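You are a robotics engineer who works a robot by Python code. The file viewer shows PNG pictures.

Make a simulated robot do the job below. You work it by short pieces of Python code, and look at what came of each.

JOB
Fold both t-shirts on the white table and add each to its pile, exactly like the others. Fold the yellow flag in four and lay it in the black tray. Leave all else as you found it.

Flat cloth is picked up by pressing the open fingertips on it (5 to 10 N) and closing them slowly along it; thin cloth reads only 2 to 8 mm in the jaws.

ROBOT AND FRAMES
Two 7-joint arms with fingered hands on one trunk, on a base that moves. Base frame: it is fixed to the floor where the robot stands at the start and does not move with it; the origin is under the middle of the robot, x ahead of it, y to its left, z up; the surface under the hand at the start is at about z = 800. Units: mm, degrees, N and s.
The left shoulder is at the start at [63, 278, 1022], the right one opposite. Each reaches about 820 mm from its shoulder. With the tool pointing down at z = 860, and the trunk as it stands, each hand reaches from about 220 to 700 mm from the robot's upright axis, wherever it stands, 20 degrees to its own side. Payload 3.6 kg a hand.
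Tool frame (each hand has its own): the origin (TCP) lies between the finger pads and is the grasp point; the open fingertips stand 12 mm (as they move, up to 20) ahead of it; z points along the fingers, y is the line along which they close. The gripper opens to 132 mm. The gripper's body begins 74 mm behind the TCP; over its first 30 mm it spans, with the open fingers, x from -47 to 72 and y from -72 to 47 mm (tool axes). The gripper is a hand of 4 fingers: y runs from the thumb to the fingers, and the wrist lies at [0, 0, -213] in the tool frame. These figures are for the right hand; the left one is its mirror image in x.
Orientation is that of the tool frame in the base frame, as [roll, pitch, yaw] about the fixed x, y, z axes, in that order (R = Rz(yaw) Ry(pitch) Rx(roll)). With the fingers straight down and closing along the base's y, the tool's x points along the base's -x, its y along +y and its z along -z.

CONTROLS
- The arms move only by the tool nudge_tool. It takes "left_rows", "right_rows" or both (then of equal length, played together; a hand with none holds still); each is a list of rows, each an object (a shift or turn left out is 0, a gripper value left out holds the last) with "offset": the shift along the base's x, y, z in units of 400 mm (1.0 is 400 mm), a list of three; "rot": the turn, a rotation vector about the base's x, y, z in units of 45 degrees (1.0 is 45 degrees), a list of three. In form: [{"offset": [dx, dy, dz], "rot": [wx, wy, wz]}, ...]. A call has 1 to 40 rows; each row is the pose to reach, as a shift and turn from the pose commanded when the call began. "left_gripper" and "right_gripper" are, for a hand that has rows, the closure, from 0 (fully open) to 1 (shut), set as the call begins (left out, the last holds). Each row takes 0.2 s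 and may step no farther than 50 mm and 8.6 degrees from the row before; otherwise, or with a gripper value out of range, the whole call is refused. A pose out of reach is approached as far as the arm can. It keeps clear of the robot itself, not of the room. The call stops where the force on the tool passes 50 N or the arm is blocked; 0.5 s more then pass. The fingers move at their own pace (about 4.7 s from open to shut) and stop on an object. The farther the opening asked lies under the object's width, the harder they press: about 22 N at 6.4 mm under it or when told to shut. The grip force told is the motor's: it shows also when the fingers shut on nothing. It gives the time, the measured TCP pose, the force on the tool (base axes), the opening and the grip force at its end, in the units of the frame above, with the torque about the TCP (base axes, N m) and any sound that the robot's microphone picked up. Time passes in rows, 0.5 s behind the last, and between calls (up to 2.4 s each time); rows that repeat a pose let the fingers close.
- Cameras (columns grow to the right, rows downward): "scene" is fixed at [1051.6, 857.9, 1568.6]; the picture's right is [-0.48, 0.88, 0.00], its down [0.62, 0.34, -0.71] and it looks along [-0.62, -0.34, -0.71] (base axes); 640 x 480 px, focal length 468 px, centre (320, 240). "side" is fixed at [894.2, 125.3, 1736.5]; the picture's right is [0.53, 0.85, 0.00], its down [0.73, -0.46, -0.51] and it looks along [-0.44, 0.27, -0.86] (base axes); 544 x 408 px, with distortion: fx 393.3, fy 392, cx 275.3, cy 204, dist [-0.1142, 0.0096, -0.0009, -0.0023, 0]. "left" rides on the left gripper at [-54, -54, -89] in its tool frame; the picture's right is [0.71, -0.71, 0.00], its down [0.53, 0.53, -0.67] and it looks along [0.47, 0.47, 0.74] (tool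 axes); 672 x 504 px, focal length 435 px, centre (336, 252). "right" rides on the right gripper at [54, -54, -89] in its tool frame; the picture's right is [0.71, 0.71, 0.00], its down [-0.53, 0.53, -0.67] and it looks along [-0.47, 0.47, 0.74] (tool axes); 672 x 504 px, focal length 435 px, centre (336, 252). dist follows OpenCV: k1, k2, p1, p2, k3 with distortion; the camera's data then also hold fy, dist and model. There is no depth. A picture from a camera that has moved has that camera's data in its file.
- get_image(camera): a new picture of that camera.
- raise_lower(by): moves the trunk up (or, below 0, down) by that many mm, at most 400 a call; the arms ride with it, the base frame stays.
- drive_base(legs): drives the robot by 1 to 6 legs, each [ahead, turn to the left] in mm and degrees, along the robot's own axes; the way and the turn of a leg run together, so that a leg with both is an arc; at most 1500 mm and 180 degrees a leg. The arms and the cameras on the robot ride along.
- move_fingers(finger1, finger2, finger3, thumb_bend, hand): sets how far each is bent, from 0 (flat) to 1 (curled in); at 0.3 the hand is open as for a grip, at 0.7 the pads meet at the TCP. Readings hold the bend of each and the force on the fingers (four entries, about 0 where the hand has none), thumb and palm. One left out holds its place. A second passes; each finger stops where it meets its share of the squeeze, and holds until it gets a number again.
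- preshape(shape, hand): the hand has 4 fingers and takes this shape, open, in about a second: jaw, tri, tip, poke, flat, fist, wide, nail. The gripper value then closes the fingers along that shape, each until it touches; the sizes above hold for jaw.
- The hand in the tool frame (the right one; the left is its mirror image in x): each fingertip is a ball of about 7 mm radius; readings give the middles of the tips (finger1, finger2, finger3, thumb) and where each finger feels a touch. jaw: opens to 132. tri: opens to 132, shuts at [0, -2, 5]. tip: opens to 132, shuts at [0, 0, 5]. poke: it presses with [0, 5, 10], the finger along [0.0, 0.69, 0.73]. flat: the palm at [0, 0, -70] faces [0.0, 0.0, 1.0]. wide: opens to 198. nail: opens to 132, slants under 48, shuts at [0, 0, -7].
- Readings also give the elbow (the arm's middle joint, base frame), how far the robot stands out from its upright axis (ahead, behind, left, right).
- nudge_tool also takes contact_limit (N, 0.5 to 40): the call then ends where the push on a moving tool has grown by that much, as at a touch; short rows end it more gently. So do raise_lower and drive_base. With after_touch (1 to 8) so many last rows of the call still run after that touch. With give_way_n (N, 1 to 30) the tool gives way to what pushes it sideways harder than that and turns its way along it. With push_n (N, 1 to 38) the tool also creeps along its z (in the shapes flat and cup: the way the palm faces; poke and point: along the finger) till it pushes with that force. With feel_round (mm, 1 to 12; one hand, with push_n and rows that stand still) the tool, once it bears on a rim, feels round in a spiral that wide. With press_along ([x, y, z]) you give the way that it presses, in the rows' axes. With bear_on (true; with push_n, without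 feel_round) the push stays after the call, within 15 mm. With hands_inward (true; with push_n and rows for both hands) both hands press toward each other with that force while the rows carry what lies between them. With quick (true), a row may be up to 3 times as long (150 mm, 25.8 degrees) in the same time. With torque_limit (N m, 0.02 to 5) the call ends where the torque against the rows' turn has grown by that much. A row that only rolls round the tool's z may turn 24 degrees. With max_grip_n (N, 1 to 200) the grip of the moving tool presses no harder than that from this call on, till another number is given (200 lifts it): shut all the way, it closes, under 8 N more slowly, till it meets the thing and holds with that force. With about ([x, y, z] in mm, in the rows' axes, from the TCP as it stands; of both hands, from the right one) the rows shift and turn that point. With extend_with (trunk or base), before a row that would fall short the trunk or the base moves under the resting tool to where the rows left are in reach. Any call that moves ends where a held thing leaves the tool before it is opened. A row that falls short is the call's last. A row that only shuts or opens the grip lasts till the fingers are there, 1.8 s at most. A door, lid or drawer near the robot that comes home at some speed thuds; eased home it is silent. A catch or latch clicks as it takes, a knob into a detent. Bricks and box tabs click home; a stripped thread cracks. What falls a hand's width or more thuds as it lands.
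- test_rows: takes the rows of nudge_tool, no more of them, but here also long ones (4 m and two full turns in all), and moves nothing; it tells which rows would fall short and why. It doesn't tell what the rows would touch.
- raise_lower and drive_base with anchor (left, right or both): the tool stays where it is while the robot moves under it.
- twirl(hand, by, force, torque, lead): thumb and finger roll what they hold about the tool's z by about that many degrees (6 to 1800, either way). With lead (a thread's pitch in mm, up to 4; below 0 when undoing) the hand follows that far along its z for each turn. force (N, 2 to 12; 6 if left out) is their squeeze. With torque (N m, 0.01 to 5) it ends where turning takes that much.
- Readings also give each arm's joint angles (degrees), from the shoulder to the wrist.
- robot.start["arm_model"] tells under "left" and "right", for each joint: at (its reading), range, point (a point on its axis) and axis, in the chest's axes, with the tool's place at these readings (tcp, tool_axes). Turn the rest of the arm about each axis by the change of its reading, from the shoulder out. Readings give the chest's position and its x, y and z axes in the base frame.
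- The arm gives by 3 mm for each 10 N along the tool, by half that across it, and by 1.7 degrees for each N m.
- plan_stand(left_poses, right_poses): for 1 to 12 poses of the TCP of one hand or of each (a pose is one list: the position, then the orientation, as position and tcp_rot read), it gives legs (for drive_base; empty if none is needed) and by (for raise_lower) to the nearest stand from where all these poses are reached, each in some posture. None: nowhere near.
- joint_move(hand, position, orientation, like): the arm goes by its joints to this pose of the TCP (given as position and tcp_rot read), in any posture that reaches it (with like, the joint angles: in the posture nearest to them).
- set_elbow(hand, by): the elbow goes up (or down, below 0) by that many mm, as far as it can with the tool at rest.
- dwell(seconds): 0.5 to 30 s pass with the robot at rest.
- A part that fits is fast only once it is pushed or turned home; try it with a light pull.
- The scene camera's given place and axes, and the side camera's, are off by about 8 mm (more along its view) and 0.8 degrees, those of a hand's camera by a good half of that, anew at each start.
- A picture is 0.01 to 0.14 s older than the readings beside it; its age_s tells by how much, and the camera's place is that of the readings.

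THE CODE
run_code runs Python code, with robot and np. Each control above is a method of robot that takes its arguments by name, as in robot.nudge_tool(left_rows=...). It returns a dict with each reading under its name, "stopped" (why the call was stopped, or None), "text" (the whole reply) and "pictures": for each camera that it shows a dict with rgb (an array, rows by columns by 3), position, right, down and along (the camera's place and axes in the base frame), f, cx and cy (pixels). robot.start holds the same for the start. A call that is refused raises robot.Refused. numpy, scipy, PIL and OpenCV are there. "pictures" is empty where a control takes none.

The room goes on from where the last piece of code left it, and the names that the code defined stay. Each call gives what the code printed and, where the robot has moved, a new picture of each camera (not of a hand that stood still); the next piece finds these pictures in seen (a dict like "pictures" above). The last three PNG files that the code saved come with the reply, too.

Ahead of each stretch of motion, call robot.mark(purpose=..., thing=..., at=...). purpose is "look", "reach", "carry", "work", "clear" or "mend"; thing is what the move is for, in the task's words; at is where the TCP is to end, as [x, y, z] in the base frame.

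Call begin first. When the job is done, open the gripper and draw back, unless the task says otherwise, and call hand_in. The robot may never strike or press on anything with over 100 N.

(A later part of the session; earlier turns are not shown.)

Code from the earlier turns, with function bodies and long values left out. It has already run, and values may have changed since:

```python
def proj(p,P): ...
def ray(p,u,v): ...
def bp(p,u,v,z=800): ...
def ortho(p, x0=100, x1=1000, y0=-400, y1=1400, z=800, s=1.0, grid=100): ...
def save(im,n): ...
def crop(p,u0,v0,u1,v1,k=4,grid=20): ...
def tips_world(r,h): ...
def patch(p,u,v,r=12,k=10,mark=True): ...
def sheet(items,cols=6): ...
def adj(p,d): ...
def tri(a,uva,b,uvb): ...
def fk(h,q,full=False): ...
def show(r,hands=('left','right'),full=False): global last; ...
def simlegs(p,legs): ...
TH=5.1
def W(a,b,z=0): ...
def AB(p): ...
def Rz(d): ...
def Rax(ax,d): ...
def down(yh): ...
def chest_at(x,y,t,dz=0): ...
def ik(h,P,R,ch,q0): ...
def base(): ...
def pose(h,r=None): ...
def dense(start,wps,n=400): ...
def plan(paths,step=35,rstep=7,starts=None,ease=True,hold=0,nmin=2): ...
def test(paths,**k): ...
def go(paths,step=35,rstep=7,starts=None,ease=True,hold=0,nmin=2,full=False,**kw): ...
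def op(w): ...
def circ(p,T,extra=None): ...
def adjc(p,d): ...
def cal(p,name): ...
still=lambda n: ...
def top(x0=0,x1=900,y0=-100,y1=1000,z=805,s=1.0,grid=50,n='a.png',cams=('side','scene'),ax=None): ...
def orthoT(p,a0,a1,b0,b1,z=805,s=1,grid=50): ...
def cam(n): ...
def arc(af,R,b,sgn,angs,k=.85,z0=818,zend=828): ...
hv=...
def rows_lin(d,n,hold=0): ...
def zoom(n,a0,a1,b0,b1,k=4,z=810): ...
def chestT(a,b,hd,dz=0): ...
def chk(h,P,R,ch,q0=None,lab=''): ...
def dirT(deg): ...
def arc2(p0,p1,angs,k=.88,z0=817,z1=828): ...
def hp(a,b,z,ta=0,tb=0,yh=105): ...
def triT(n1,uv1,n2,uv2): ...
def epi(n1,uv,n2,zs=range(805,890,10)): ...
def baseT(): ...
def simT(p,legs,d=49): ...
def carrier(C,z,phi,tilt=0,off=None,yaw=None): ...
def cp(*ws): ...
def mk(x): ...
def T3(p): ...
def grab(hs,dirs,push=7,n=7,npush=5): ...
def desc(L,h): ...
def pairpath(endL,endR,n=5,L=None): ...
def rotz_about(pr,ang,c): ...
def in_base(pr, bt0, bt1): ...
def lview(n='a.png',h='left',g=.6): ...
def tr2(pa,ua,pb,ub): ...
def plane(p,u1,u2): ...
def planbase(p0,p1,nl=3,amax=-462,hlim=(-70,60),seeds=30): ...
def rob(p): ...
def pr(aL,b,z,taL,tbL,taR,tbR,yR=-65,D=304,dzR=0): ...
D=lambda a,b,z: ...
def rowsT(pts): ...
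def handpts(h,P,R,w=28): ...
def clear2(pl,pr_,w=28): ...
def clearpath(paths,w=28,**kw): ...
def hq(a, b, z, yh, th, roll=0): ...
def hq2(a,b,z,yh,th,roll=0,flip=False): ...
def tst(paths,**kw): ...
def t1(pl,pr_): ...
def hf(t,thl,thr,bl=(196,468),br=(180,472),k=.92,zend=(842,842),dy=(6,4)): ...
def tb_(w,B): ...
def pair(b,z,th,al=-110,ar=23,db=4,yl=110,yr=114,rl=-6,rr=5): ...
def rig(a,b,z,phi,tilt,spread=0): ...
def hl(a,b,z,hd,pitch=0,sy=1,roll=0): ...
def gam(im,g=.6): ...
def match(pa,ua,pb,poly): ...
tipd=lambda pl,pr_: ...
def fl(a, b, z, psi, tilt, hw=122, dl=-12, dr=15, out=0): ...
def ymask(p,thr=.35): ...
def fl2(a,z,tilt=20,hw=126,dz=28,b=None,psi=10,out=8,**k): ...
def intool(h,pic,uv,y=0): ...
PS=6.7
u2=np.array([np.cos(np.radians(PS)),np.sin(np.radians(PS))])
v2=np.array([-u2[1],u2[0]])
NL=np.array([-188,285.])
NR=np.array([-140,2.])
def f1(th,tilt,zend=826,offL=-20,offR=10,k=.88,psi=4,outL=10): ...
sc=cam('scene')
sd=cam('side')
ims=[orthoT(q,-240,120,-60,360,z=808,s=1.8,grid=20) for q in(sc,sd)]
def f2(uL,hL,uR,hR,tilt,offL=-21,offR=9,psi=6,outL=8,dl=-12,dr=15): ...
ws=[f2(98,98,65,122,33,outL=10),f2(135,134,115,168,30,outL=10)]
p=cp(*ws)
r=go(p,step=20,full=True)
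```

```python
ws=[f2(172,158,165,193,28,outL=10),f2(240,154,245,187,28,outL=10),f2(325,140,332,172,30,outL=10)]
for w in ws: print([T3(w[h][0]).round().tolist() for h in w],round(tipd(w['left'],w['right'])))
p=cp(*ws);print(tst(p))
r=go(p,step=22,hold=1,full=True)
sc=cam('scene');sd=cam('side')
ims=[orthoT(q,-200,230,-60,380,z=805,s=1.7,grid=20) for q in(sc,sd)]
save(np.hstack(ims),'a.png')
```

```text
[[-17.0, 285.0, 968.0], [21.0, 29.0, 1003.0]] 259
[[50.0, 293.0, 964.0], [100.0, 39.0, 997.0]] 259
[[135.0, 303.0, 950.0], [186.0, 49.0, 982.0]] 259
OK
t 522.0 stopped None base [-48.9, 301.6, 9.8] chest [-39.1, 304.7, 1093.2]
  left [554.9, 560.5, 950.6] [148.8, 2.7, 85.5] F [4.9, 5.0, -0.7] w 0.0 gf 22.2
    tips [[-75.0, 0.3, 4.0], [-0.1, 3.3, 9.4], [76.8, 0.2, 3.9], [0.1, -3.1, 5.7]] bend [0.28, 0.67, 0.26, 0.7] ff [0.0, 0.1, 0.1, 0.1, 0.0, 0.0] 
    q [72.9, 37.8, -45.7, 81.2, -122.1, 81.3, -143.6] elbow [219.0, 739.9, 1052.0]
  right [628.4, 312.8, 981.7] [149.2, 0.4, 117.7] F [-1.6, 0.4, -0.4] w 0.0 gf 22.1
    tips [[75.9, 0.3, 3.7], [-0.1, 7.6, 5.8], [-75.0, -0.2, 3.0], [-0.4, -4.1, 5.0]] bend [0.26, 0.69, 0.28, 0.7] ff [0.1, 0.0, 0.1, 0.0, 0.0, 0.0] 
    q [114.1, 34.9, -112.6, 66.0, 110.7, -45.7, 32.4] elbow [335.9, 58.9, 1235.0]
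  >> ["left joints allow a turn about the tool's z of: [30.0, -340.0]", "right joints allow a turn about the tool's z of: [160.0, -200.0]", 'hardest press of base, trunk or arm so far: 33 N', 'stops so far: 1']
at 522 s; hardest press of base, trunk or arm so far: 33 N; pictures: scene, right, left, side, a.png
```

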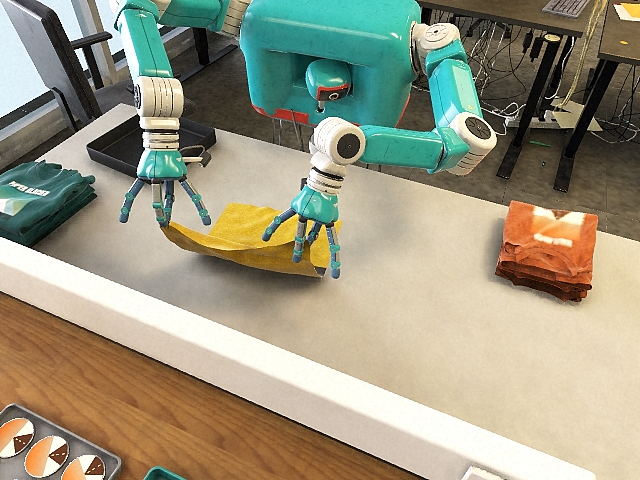

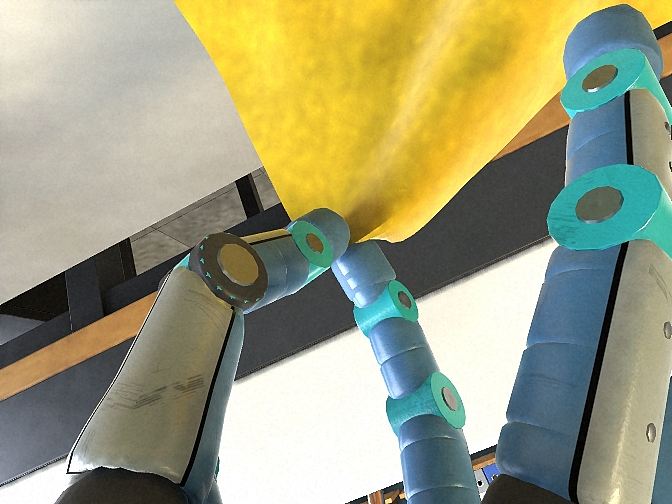

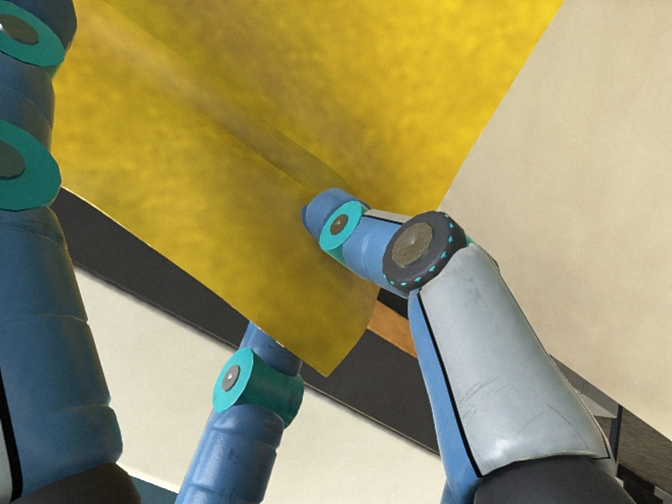

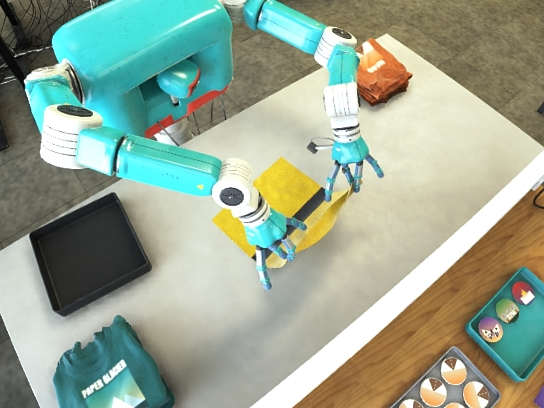

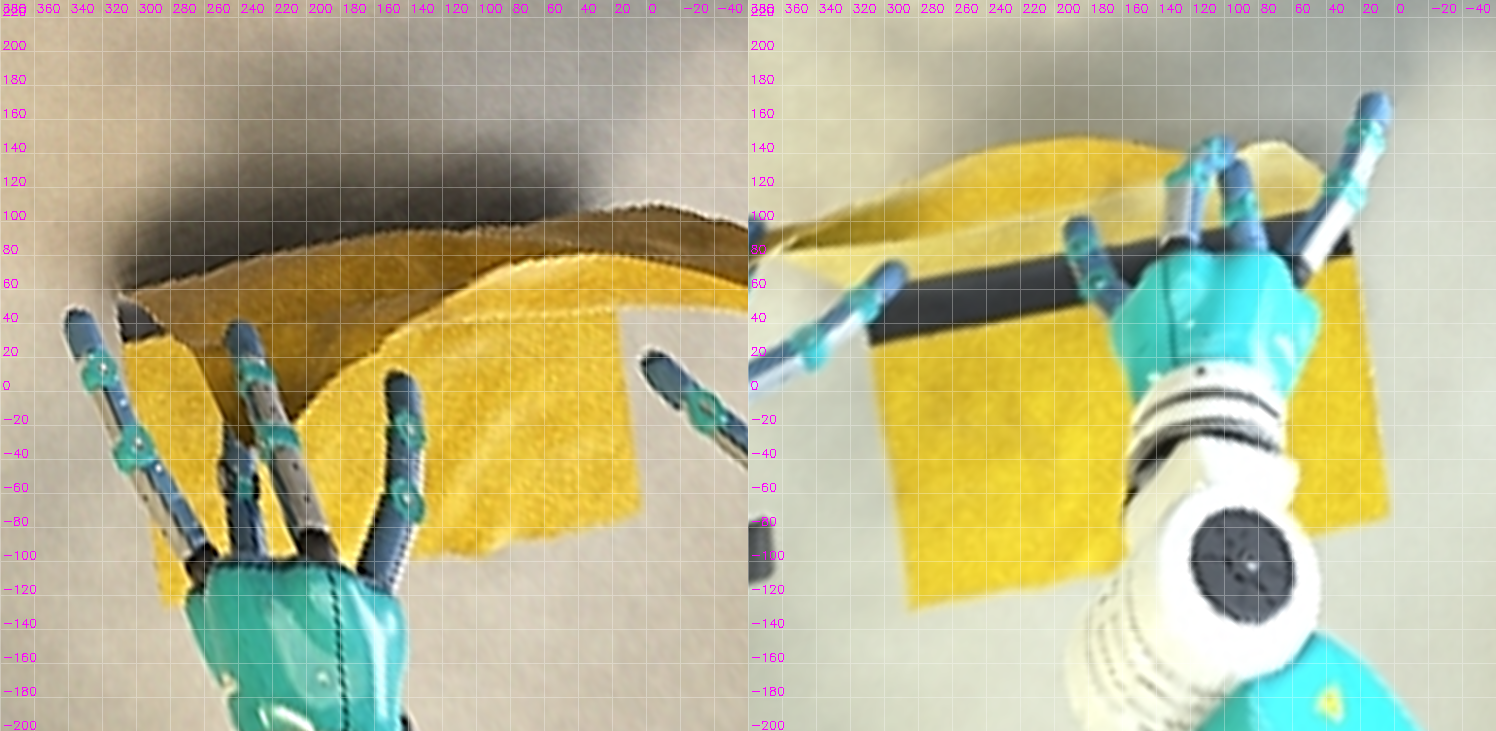

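```python
PS=8.0;u2=np.array([np.cos(np.radians(PS)),np.sin(np.radians(PS))]);v2=np.array([-u2[1],u2[0]])
NL=np.array([-128,286.]);NR=np.array([-73,3.])
ws=[f2(212,134,208,166,27,outL=10),f2(150,94,130,110,25,outL=10),f2(82,42,50,46,24,outL=10)]
for w in ws: print([T3(w[h][0]).round().tolist() for h in w],round(tipd(w['left'],w['right'])))
p=cp(*ws);print(tst(p))
robot.mark(purpose='work',thing='yellow flag',at=f2(48,16,10,16,24)['right'][0].tolist())
r=go(p,step=20,hold=1,full=True)
sc=cam('scene');sd=cam('side')
ims=[orthoT(q,-200,160,-50,360,z=808,s=1.8,grid=20) for q in(sc,sd)]
save(np.hstack(ims),'a.png');hv('b.png',806)
```

```text
[[82.0, 295.0, 944.0], [130.0, 40.0, 976.0]] 260
[[21.0, 287.0, 904.0], [52.0, 29.0, 920.0]] 258
[[-46.0, 277.0, 852.0], [-27.0, 18.0, 856.0]] 258
OK
t 525.7 stopped None base [-48.9, 301.6, 9.8] chest [-39.4, 304.8, 1093.3]
  left [375.7, 520.6, 852.3] [154.6, 3.7, 86.4] F [4.8, 4.5, -1.2] w 0.0 gf 22.4
    tips [[-75.0, 0.3, 4.0], [-0.1, 3.3, 9.4], [76.8, 0.2, 3.9], [0.1, -3.1, 5.7]] bend [0.28, 0.67, 0.26, 0.7] ff [0.0, 0.1, 0.0, 0.0, 0.0, 0.0] 
    q [54.8, 45.1, -50.8, 121.6, -129.3, 89.9, -117.1] elbow [156.0, 790.0, 983.1]
  right [418.5, 263.8, 857.4] [154.7, -0.8, 118.3] F [-1.3, 0.3, -0.5] w 0.0 gf 22.0
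    tips [[75.9, 0.3, 3.7], [-0.1, 7.6, 5.8], [-75.0, -0.2, 3.0], [-0.4, -4.1, 5.0]] bend [0.26, 0.69, 0.28, 0.7] ff [0.0, 0.1, 0.0, 0.1, 0.0, 0.1] 
    q [117.7, 43.3, -123.7, 120.2, 63.4, -38.4, 95.7] elbow [326.1, 13.9, 1257.0]
  >> ["left joints allow a turn about the tool's z of: [70.0, -320.0]", "right joints allow a turn about the tool's z of: [90.0, -300.0]", 'hardest press of base, trunk or arm so far: 33 N', 'stops so far: 1']
at 526 s; hardest press of base, trunk or arm so far: 33 N; pictures: scene, right, left, side, a.png, b.png
```

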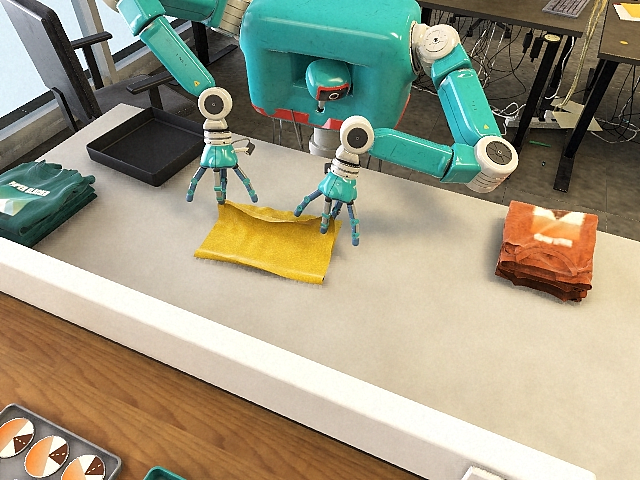

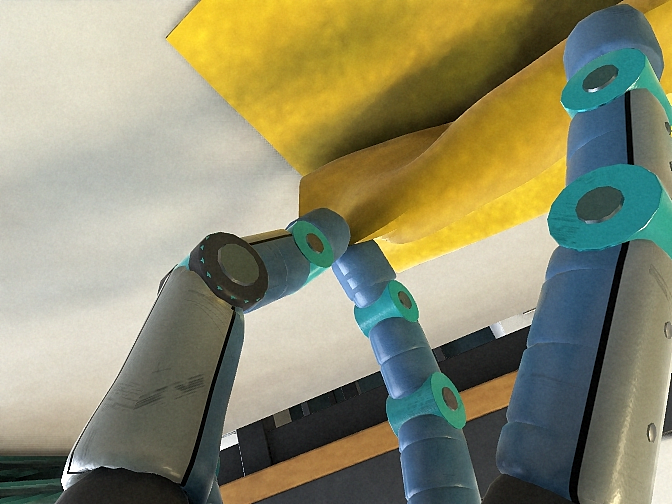

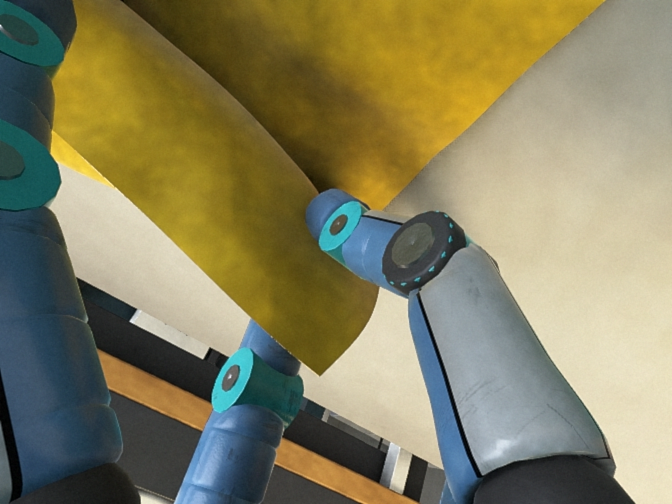

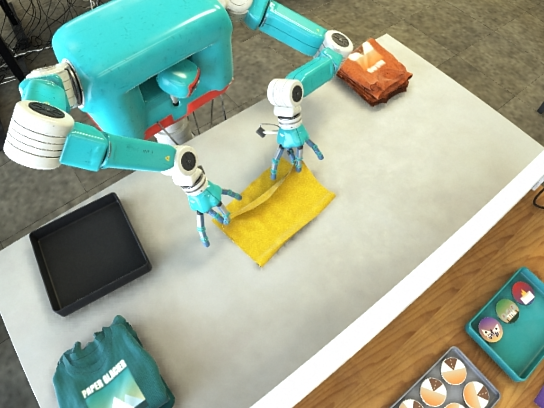

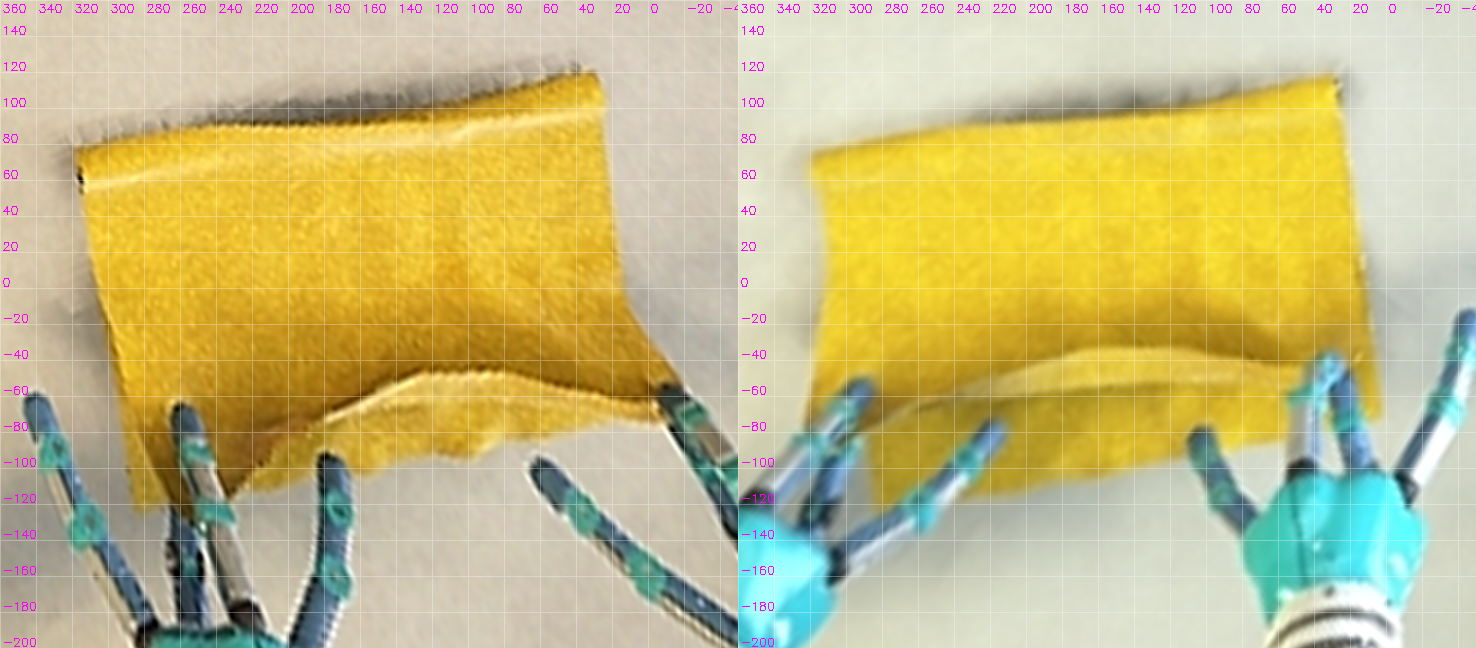

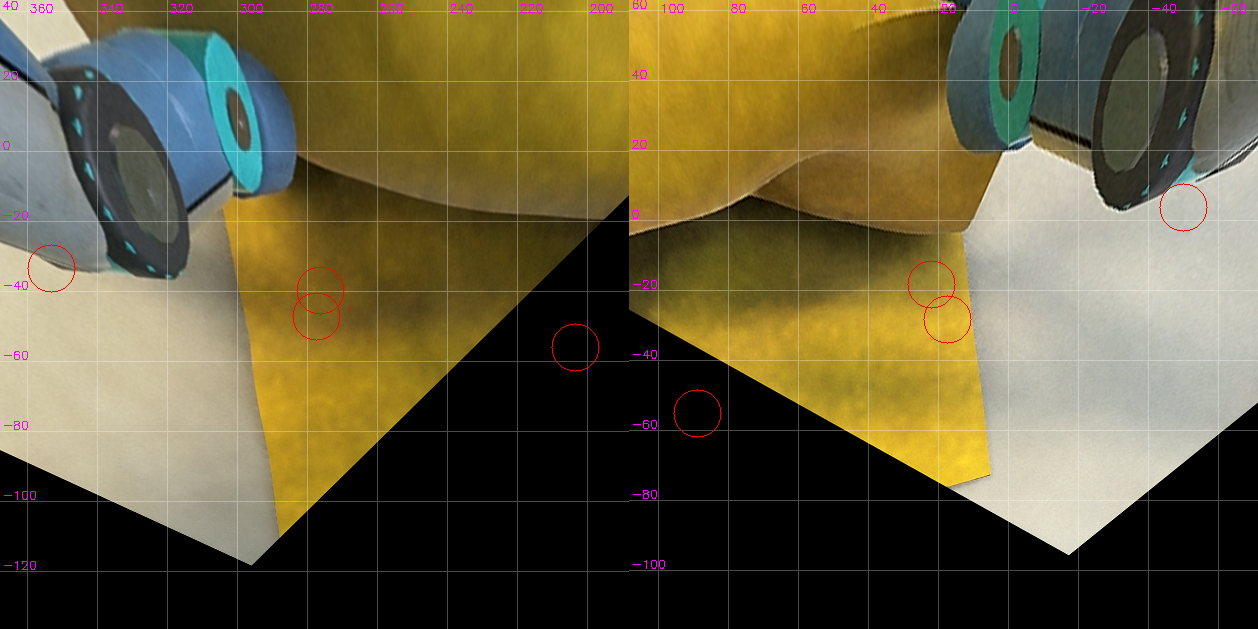

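```python
ws=[f2(62,26,26,27,24,outL=8),f2(47,16,11,16,23,outL=6)]
p=cp(*ws);print(tst(p))
r=go(p,step=12,nmin=3)
robot.mark(purpose='clear',thing='yellow flag',at=f2(-5,70,-20,70,8)['right'][0].tolist())
ws=[f2(44,16,9,16,22,outL=6),f2(32,17,0,17,19,outL=6),f2(12,20,-12,21,14,outL=5),f2(-4,34,-20,38,9,outL=4),f2(-5,75,-20,75,6,outL=2)]
p=cp(*ws);print(tst(p,step=9,rstep=3))
r=go(p,step=9,rstep=3,full=True,left_gripper=op(40),right_gripper=op(40))
sc=cam('scene');sd=cam('side')
ims=[orthoT(q,-200,160,-50,360,z=808,s=1.8,grid=20) for q in(sc,sd)]
save(np.hstack(ims),'a.png');hv('b.png',808)
```

```text
OK
t 527.7 stopped None base [-48.9, 301.6, 9.8] chest [-39.4, 304.9, 1092.7]
  left [342.9, 511.6, 826.3] [156.0, 0.7, 87.4] F [5.2, 4.6, -1.0] w 0.0 gf 21.7
  right [381.4, 254.7, 826.0] [156.0, -1.2, 118.0] F [-1.2, 0.4, -0.3] w 0.0 gf 21.7
  >> ["left joints allow a turn about the tool's z of: [140.0, -310.0]", "right joints allow a turn about the tool's z of: [140.0, -320.0]", 'hardest press of base, trunk or arm so far: 33 N', 'stops so far: 1']
OK
t 530.7 stopped None base [-48.9, 301.6, 9.8] chest [-39.3, 305.0, 1092.3]
  left [293.5, 500.4, 886.3] [174.0, 0.9, 89.0] F [5.0, 3.7, -2.2] w 41.4 gf 0.1
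    tips [[-96.5, -0.3, -9.5], [-0.5, 26.7, 5.2], [95.3, -0.4, -9.5], [0.0, -27.0, 5.0]] bend [0.04, 0.58, 0.06, 0.58] ff [0.1, 0.0, 0.0, 0.0, 0.1, 0.0] 
    q [71.1, 46.8, -59.1, 125.1, -101.0, 97.3, -101.6] elbow [192.9, 779.0, 1055.8]
  right [352.0, 247.7, 886.1] [171.7, -6.1, 117.0] F [-1.1, 0.5, -0.6] w 40.5 gf 0.1
    tips [[96.3, 0.6, -9.6], [0.0, 27.2, 5.6], [-95.3, -0.3, -9.7], [0.3, -26.1, 5.2]] bend [0.05, 0.58, 0.06, 0.58] ff [0.1, 0.1, 0.0, 0.0, 0.0, 0.0] 
    q [123.6, 48.0, -121.9, 123.0, 101.2, -38.3, 69.1] elbow [306.8, -3.9, 1286.0]
  >> ["left joints allow a turn about the tool's z of: [70.0, -270.0]", "right joints allow a turn about the tool's z of: [140.0, -240.0]", 'hardest press of base, trunk or arm so far: 33 N', 'stops so far: 1']
at 531 s; hardest press of base, trunk or arm so far: 33 N; pictures: scene, right, left, side, a.png, b.png
```

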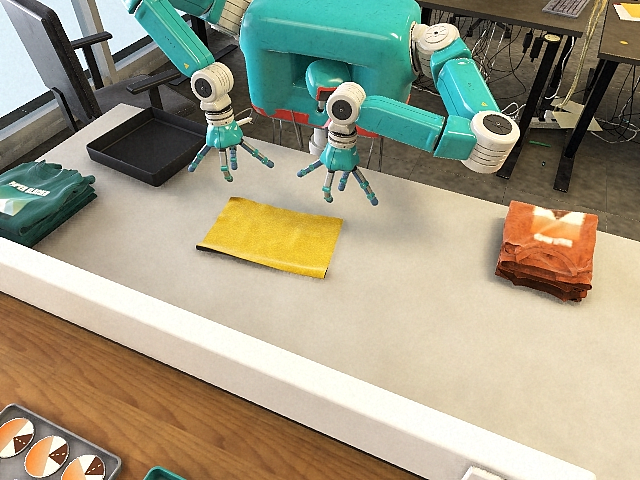

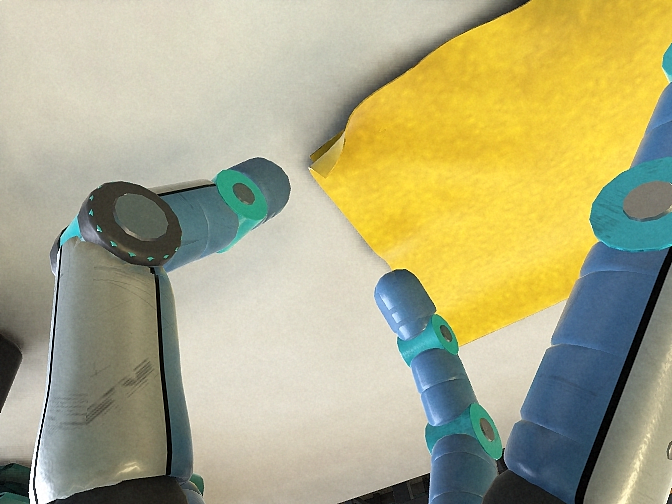

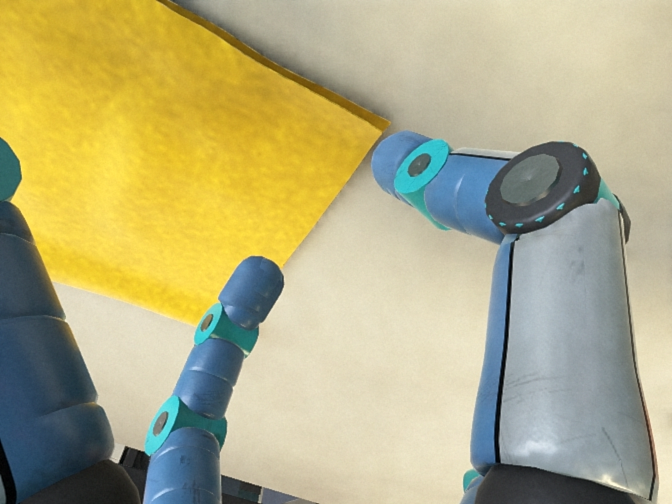

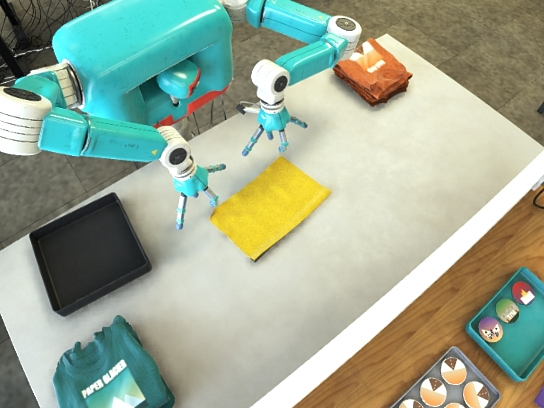

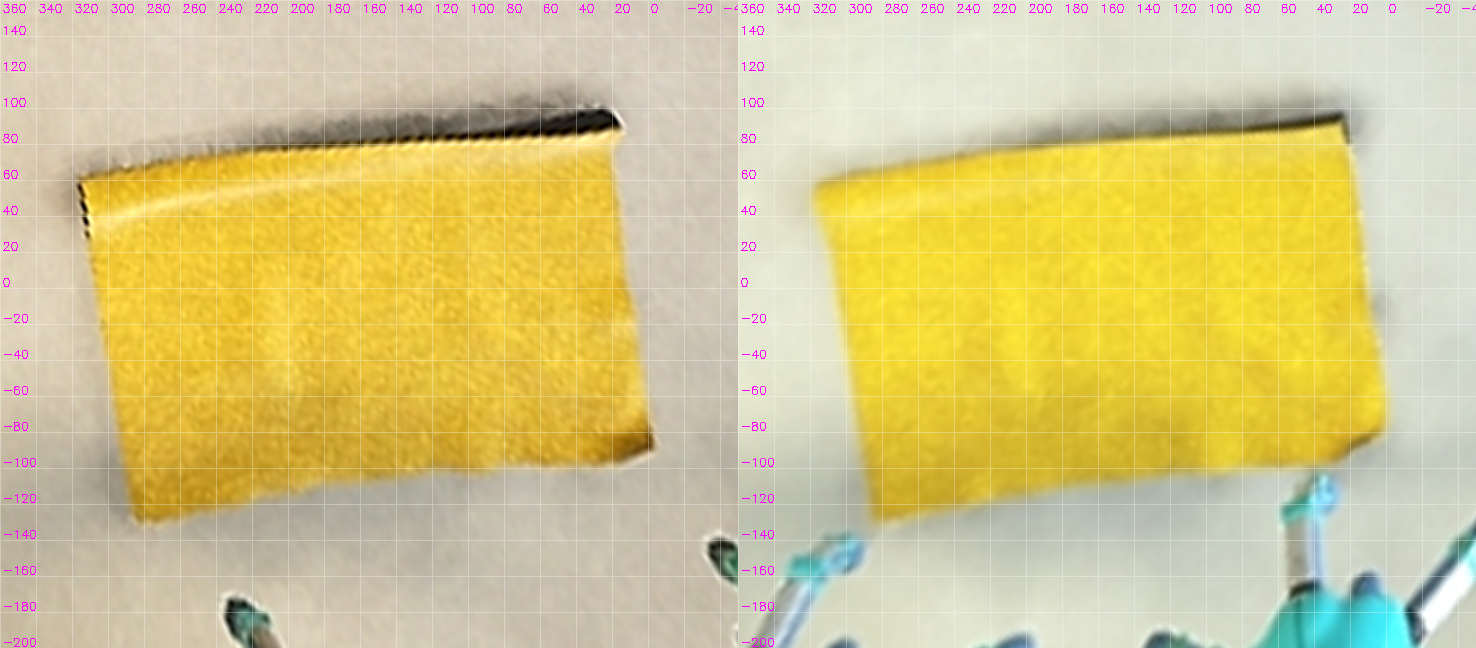

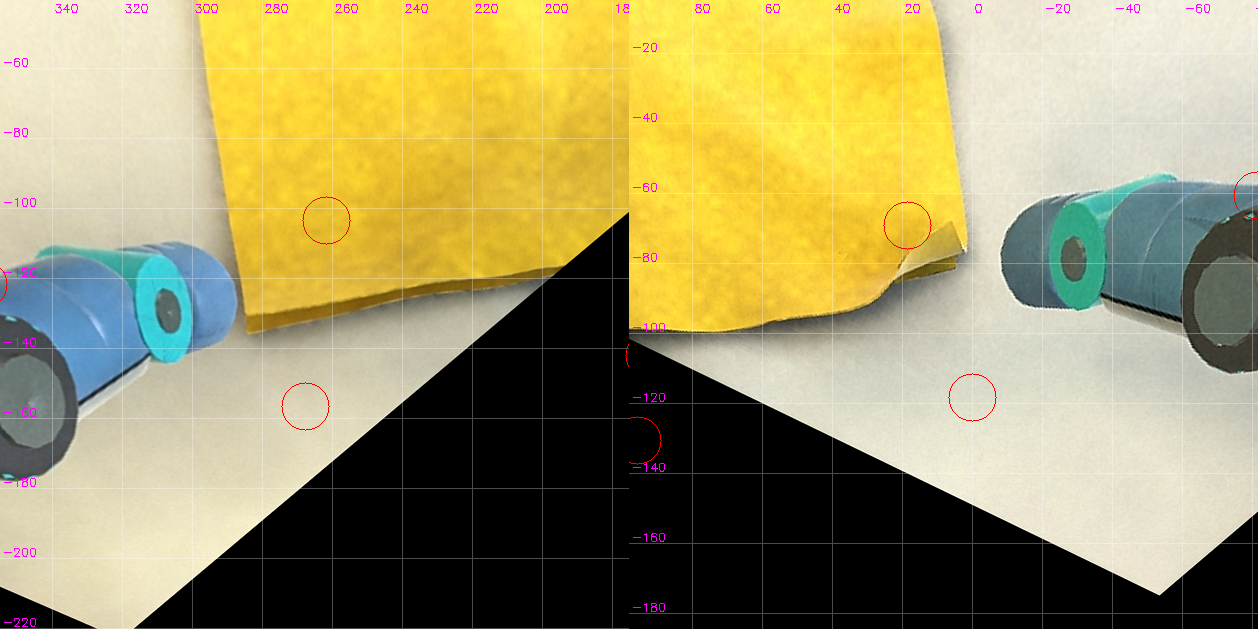

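```python
rc=cam('right');sc=cam('scene');sd=cam('side')
save(np.hstack([crop(rc,290,90,400,200,7),crop(sc,215,185,255,225,20)[:770],crop(sd,195,200,235,240,20)[:770]][:2]),'a.png')
print(tr2(rc,(326,177),sc,(232,197)),tr2(rc,(309,168),sc,(230,200)))
```

```text
(array([-77.,   9., 820.]), np.float64(2.0)) (array([-76.,   2., 808.]), np.float64(1.0))
at 531 s; hardest press of base, trunk or arm so far: 33 N; pictures: a.png
```

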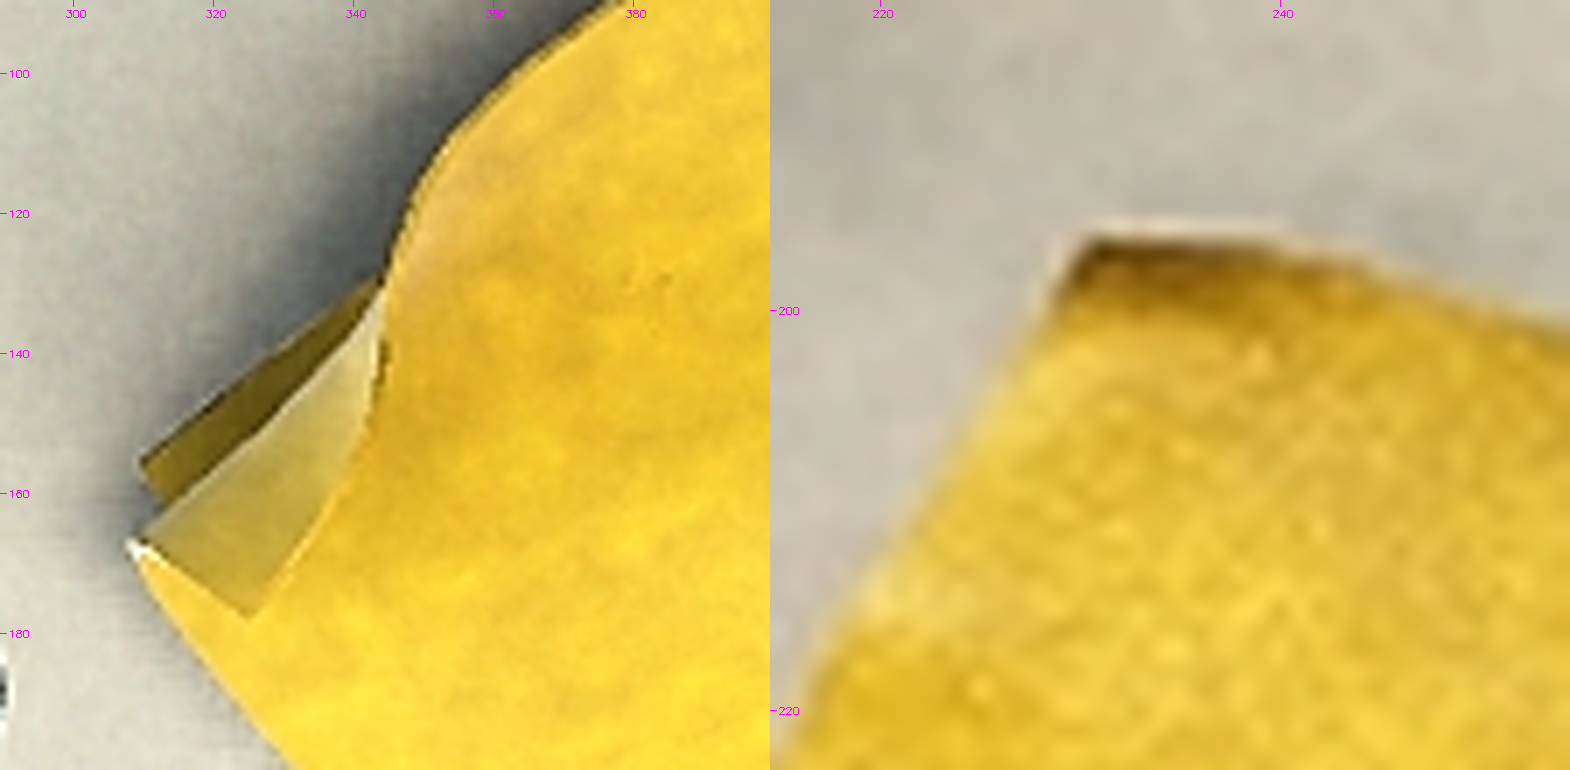

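```python
PS2=7.6;C2=np.array([-13,157.]);uu=np.array([np.cos(np.radians(PS2)),np.sin(np.radians(PS2))]);vv=np.array([-uu[1],uu[0]])
UV=lambda p:np.array([(AB(p)-C2)@uu,(AB(p)-C2)@vv,p[2]])
def g2(uL,vL,uR,vR,z,lead=0,back=0,yL=106,yR=110,sp=3,zR=None):
    # lead>0: wrists toward -v ; back>0: wrists toward -u
    o={}
    for h,u_,v_,y,s,zz in(('left',uL,vL,yL,sp,z),('right',uR,vR,yR,-sp,z if zR is None else zR)):
        q=C2+u_*uu+v_*vv
        o[h]=(W(q[0],q[1],zz),Rax(dirT(PS2),lead)@Rax(dirT(PS2+90),s-back)@down(TH+PS2+y))
    return o
A=g2(68,135,-81,131,850,lead=4)
print({h:(UV(A[h][0]).round(),UV(A[h][0]-213*A[h][1][:,2]).round()) for h in A},clear2(A['left'],A['right'],40))
mid={'left':hp(-10,300,900,0,0,65),'right':hp(-125,130,900,0,-3,75)}
p=cp(mid,A);print(tst(p),clearpath(p,w=40))
print(tst(cp(mid,A,g2(68,135,-81,131,815,lead=4),g2(66,10,-74,10,935,lead=10,back=5))))
bt0=baseT()
for T in(-25,-30,-35):
    bt1=simT(bt0,[[0,T]])
    for E,nm in((g2(76,-128,-72,-125,826,lead=20,back=0),'end'),(g2(76,-128,-72,-125,826,lead=20,back=5),'endb'),(g2(70,5,-74,5,925,lead=10),'apex'),(g2(68,-132,-76,-130,815,lead=-4),'regrip')):
        print(T,nm,t1(in_base(E['left'],bt1,bt0),in_base(E['right'],bt1,bt0)))
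```

```text
{'left': (array([ 68., 135., 850.]), array([  79.,  120., 1062.])), 'right': (array([-81., 131., 850.]), array([ -92.,  116., 1062.]))} 26
OK [56, 70, 95, 100, 99, 85, 75, 74, 76, 68, 68, 75, 68, 45, 32, 34, -5, 9, 26]
OK
-25 end OK
-25 endb OK
-25 apex OK
-25 regrip OK
-30 end OK
-30 endb OK
-30 apex r:e robot's body14.0
-30 regrip OK
-35 end OK
-35 endb OK
-35 apex r:e robot's body8.0
-35 regrip OK
at 531 s; hardest press of base, trunk or arm so far: 33 N; pictures: scene, side
```

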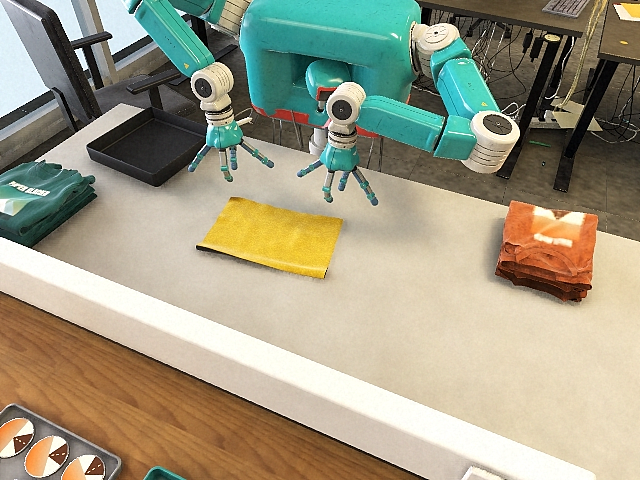

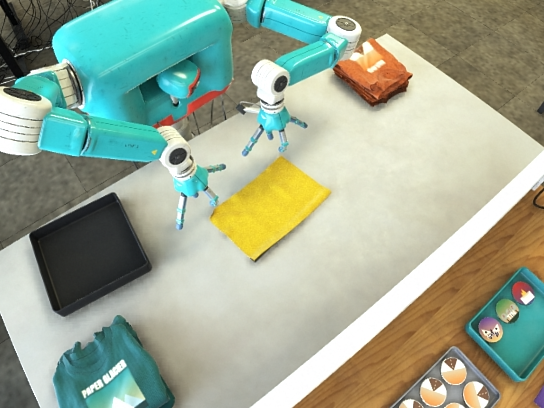

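```python
import functools
g3=functools.partial(g2,yL=75,yR=71,sp=2)
A=g3(72,135,-78,131,850,lead=3)
mid={'left':hp(-15,296,895,0,0,52),'right':hp(-118,135,895,0,-2,55)}
p=cp(mid,A);print(tst(p),clearpath(p,w=40))
print(tst(cp(mid,A,g3(72,135,-78,131,815,lead=3),g3(70,10,-80,10,925,lead=10,back=3))))
print([clear2(A['left'],A['right'],w) for w in(0,20,40)])
for T in(-22,-25,-28):
    bt1=simT(bt0,[[0,T]])
    for E,nm in((g3(76,-128,-76,-125,826,lead=20,back=0),'end'),(g3(76,-150,-76,-150,826,lead=15,back=0),'rel'),(g3(70,5,-78,5,925,lead=10),'apex'),(g3(70,-25,-78,-25,905,lead=12),'apex2'),(g3(68,-132,-76,-130,815,lead=-3),'regrip')):
        print(T,nm,t1(in_base(E['left'],bt1,bt0),in_base(E['right'],bt1,bt0)),end=' | ')
    print()
E=g3(70,-25,-78,-25,905,lead=12);print(t1(E['left'],E['right']))
```

```text
OK [56, 69, 91, 95, 91, 74, 60, 59, 44, 38, 53, 36, 20, 26]
OK
[30, 28, 26]
-22 end l:m is stretched4.0 | -22 rel l:m is stretched6.0 | -22 apex OK | -22 apex2 OK | -22 regrip OK | 
-25 end OK | -25 rel OK | -25 apex OK | -25 apex2 OK | -25 regrip OK | 
-28 end OK | -28 rel OK | -28 apex r:e robot's body8.0 | -28 apex2 OK | -28 regrip OK | 
l:e robot's body6.0
at 531 s; hardest press of base, trunk or arm so far: 33 N; pictures: scene, side
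```

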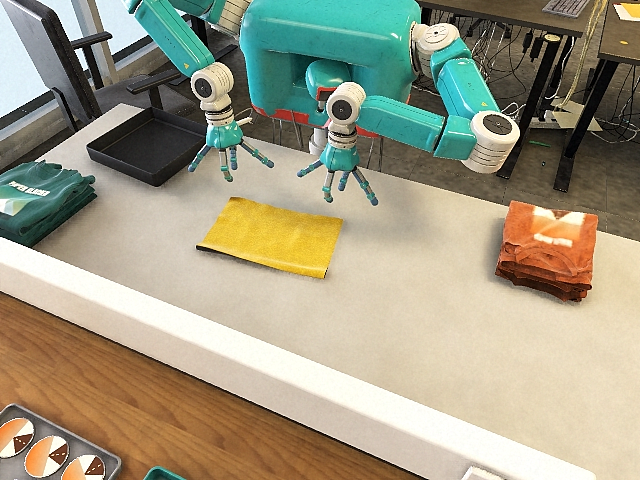

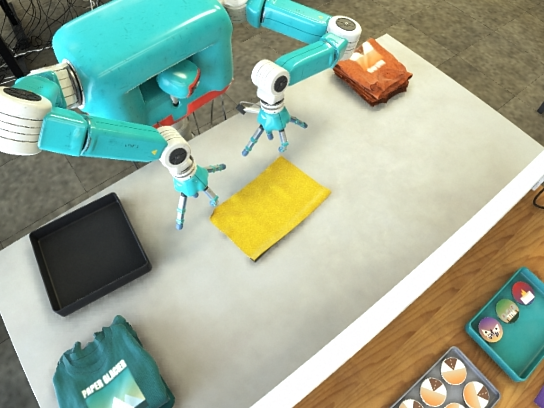

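```python
robot.mark(purpose='reach',thing='yellow flag',at=g3(72,135,-78,131,816)['right'][0].tolist())
A=g3(72,135,-78,131,846,lead=3)
r=go(cp(mid,A),step=32,hold=1,full=True)
hv('b.png',808)
for h in('left','right'): print(h,[UV(t).round().tolist() for t in tips_world(last,h)])
```

```text
t 535.4 stopped None base [-48.9, 301.6, 9.8] chest [-39.3, 304.9, 1092.8]
  left [460.6, 550.4, 846.5] [177.4, -2.7, 178.1] F [1.2, 1.4, -0.7] w 41.4 gf 0.1
    tips [[-96.5, -0.3, -9.5], [-0.5, 26.7, 5.2], [95.3, -0.4, -9.5], [0.0, -27.0, 5.0]] bend [0.04, 0.58, 0.06, 0.58] ff [0.1, 0.0, 0.1, 0.1, 0.1, 0.0] 
    q [75.7, 32.4, -60.4, 71.4, -103.8, 97.5, -50.7] elbow [234.0, 708.9, 1048.9]
  right [315.4, 513.9, 846.2] [176.7, 0.9, 173.5] F [-0.5, 0.3, -0.1] w 40.5 gf 0.1
    tips [[96.3, 0.6, -9.6], [0.0, 27.2, 5.6], [-95.3, -0.3, -9.7], [0.3, -26.1, 5.2]] bend [0.05, 0.58, 0.06, 0.58] ff [0.0, 0.0, 0.1, 0.0, 0.1, 0.0] 
    q [98.2, -0.4, -82.2, 66.4, 92.0, -77.5, 11.9] elbow [306.0, 215.9, 1106.0]
  >> ["left joints allow a turn about the tool's z of: [120.0, -230.0]", "right joints allow a turn about the tool's z of: [60.0, -180.0]", 'hardest press of base, trunk or arm so far: 33 N', 'stops so far: 1']
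left [[165.0, 110.0, 851.0], [79.0, 161.0, 842.0], [-20.0, 158.0, 860.0], [65.0, 109.0, 840.0]]
right [[-169.0, 163.0, 854.0], [-69.0, 157.0, 842.0], [12.0, 99.0, 857.0], [-86.0, 107.0, 840.0]]
at 535 s; hardest press of base, trunk or arm so far: 33 N; pictures: scene, right, left, side, b.png
```

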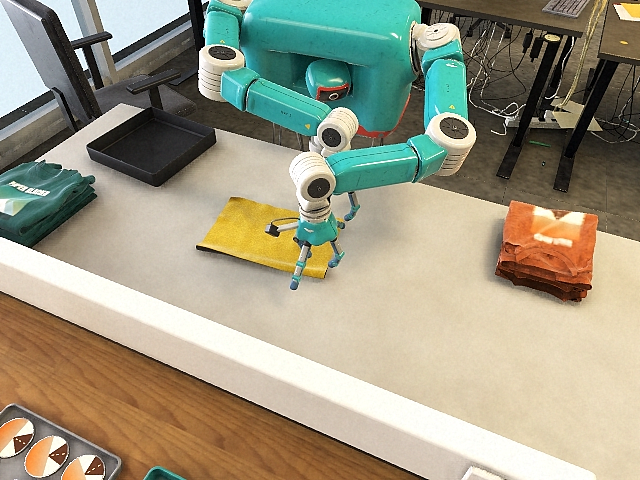

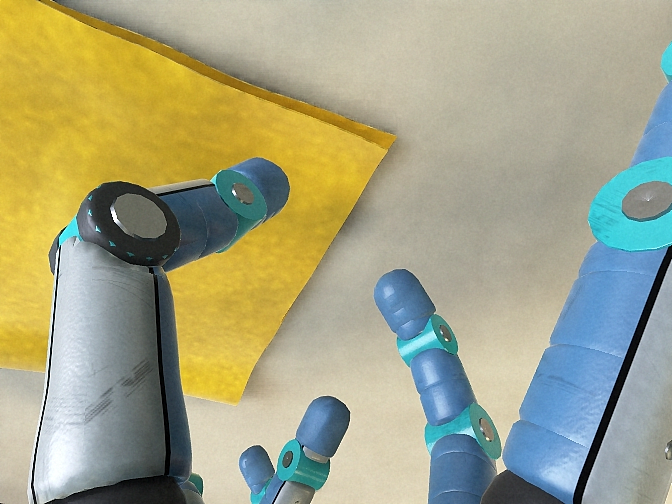

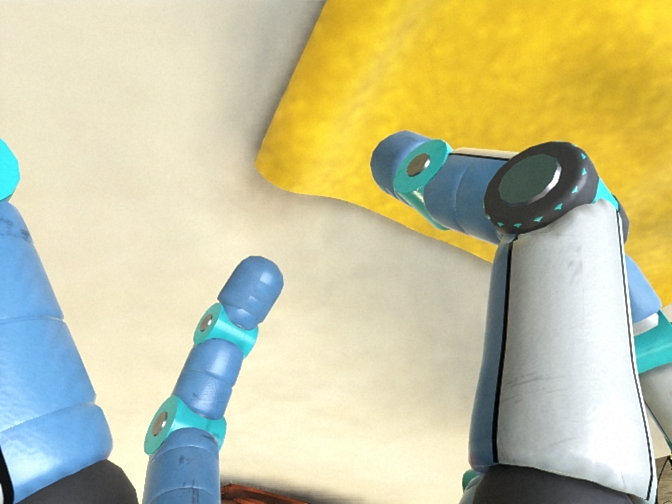

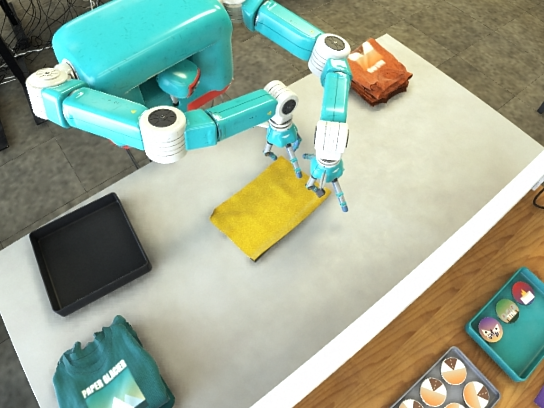

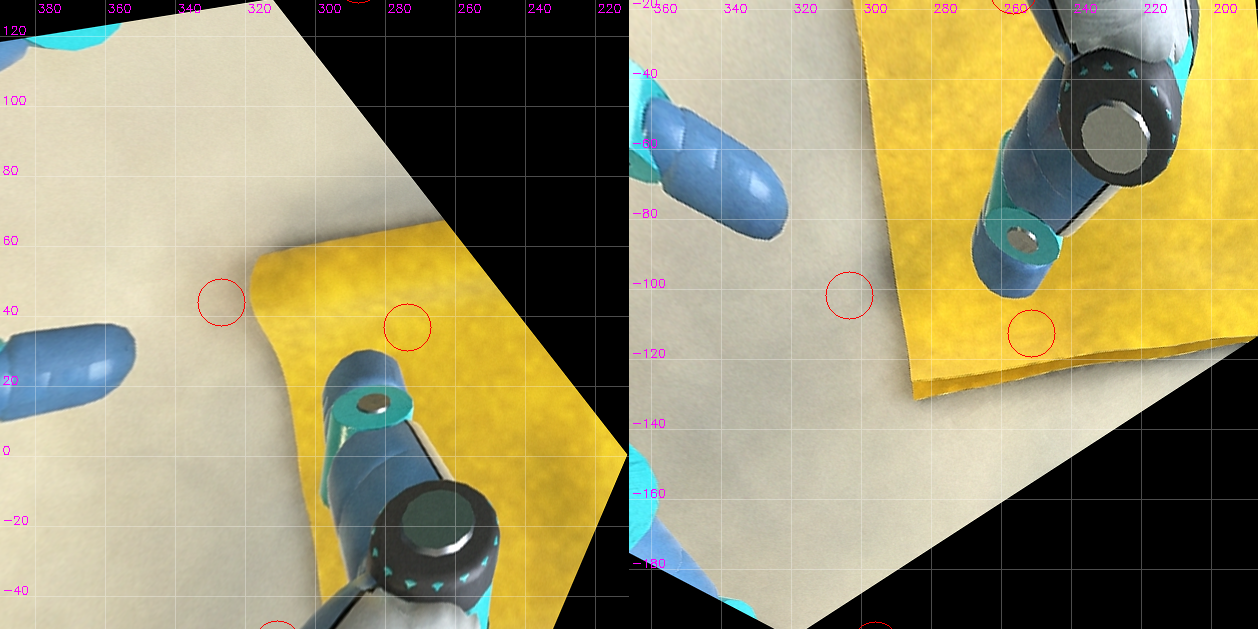

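```python
B=g3(69,135,-74,131,821,lead=-2)
p=cp(B);print(tst(p,step=12),clear2(B['left'],B['right'],40))
r=go(p,step=12)
dirs={h:-14*np.r_[pose(h)[1][:2,1],0] for h in('left','right')}
r=grab(['left','right'],dirs,push=7)
save(np.hstack([gam(crop(cam(h),200,100,480,380,3,0),.8) for h in('left','right')]),'a.png')
print([UV(pose(h)[0]).round() for h in('left','right')])
```

```text
right hand would fall short: row 1, 2, 3, 4 (row 1: the arm would meet the robot's body; short by 4.0 mm and 1.0 degrees; the last pose is in reach wi 20
t 536.1 stopped None base [-48.9, 301.6, 9.8] chest [-39.3, 304.8, 1092.8]
  left [459.8, 550.9, 841.5] [178.6, -2.7, 178.1] F [1.5, 1.3, -0.8] w 41.4 gf 0.0
  right [315.3, 513.6, 845.8] [176.7, 0.9, 173.4] F [-0.6, 0.2, 0.2] w 40.5 gf 0.1
  >> ["right hand out of reach, approached as far as the arm can: row 1 (row 1: the arm would meet the robot's body; short by 4.0 mm and 1.0 degrees)", "left joints allow a turn about the tool's z of: [120.0, -230.0]", "right joints allow a turn about the tool's z of: [20.0, -180.0]", 'hardest press of base, trunk or arm so far: 33 N', 'stops so far: 1']
t 537.5 stopped None base [-48.9, 301.6, 9.8] chest [-39.2, 305.0, 1092.7]
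  left [458.7, 551.0, 825.3] [178.6, -2.7, 178.1] F [1.6, 1.0, -0.6] w 41.4 gf 0.1
  right [315.6, 515.0, 832.2] [176.7, 0.8, 173.4] F [-0.5, 0.4, 0.4] w 40.5 gf 0.1
t 540.0 stopped None base [-48.9, 301.6, 9.8] chest [-39.2, 304.9, 1092.8]
  left [459.0, 537.2, 825.4] [178.6, -2.7, 178.1] F [1.1, 1.4, -0.9] w 0.0 gf 3.0
    tips [[-90.6, 0.0, -5.0], [-0.3, 7.2, 6.3], [90.7, -0.3, -4.3], [0.3, -2.7, 4.8]] bend [0.11, 0.7, 0.11, 0.7] ff [0.0, 0.0, 0.1, 0.0, 0.0, 0.0] 
    q [74.1, 30.7, -61.2, 70.7, -104.5, 95.1, -50.1] elbow [233.9, 702.1, 1037.0]
  right [313.8, 501.2, 832.6] [176.7, 0.9, 173.4] F [-0.6, 0.3, 0.1] w 0.0 gf 3.2
    tips [[85.8, 0.4, -2.0], [-1.1, 4.2, 4.7], [-85.9, -0.3, -2.2], [0.4, -5.7, 5.0]] bend [0.17, 0.71, 0.16, 0.7] ff [0.0, 0.0, 0.0, 0.1, 0.0, 0.0] 
    q [96.3, 1.6, -83.3, 70.3, 90.3, -76.4, 13.8] elbow [312.9, 205.0, 1099.0]
left [ 37.7 287. ]
right [-110.2  264. ]
[array([ 67., 122., 825.]), array([-82., 119., 833.])]
at 540 s; hardest press of base, trunk or arm so far: 33 N; pictures: scene, right, left, side, a.png
```

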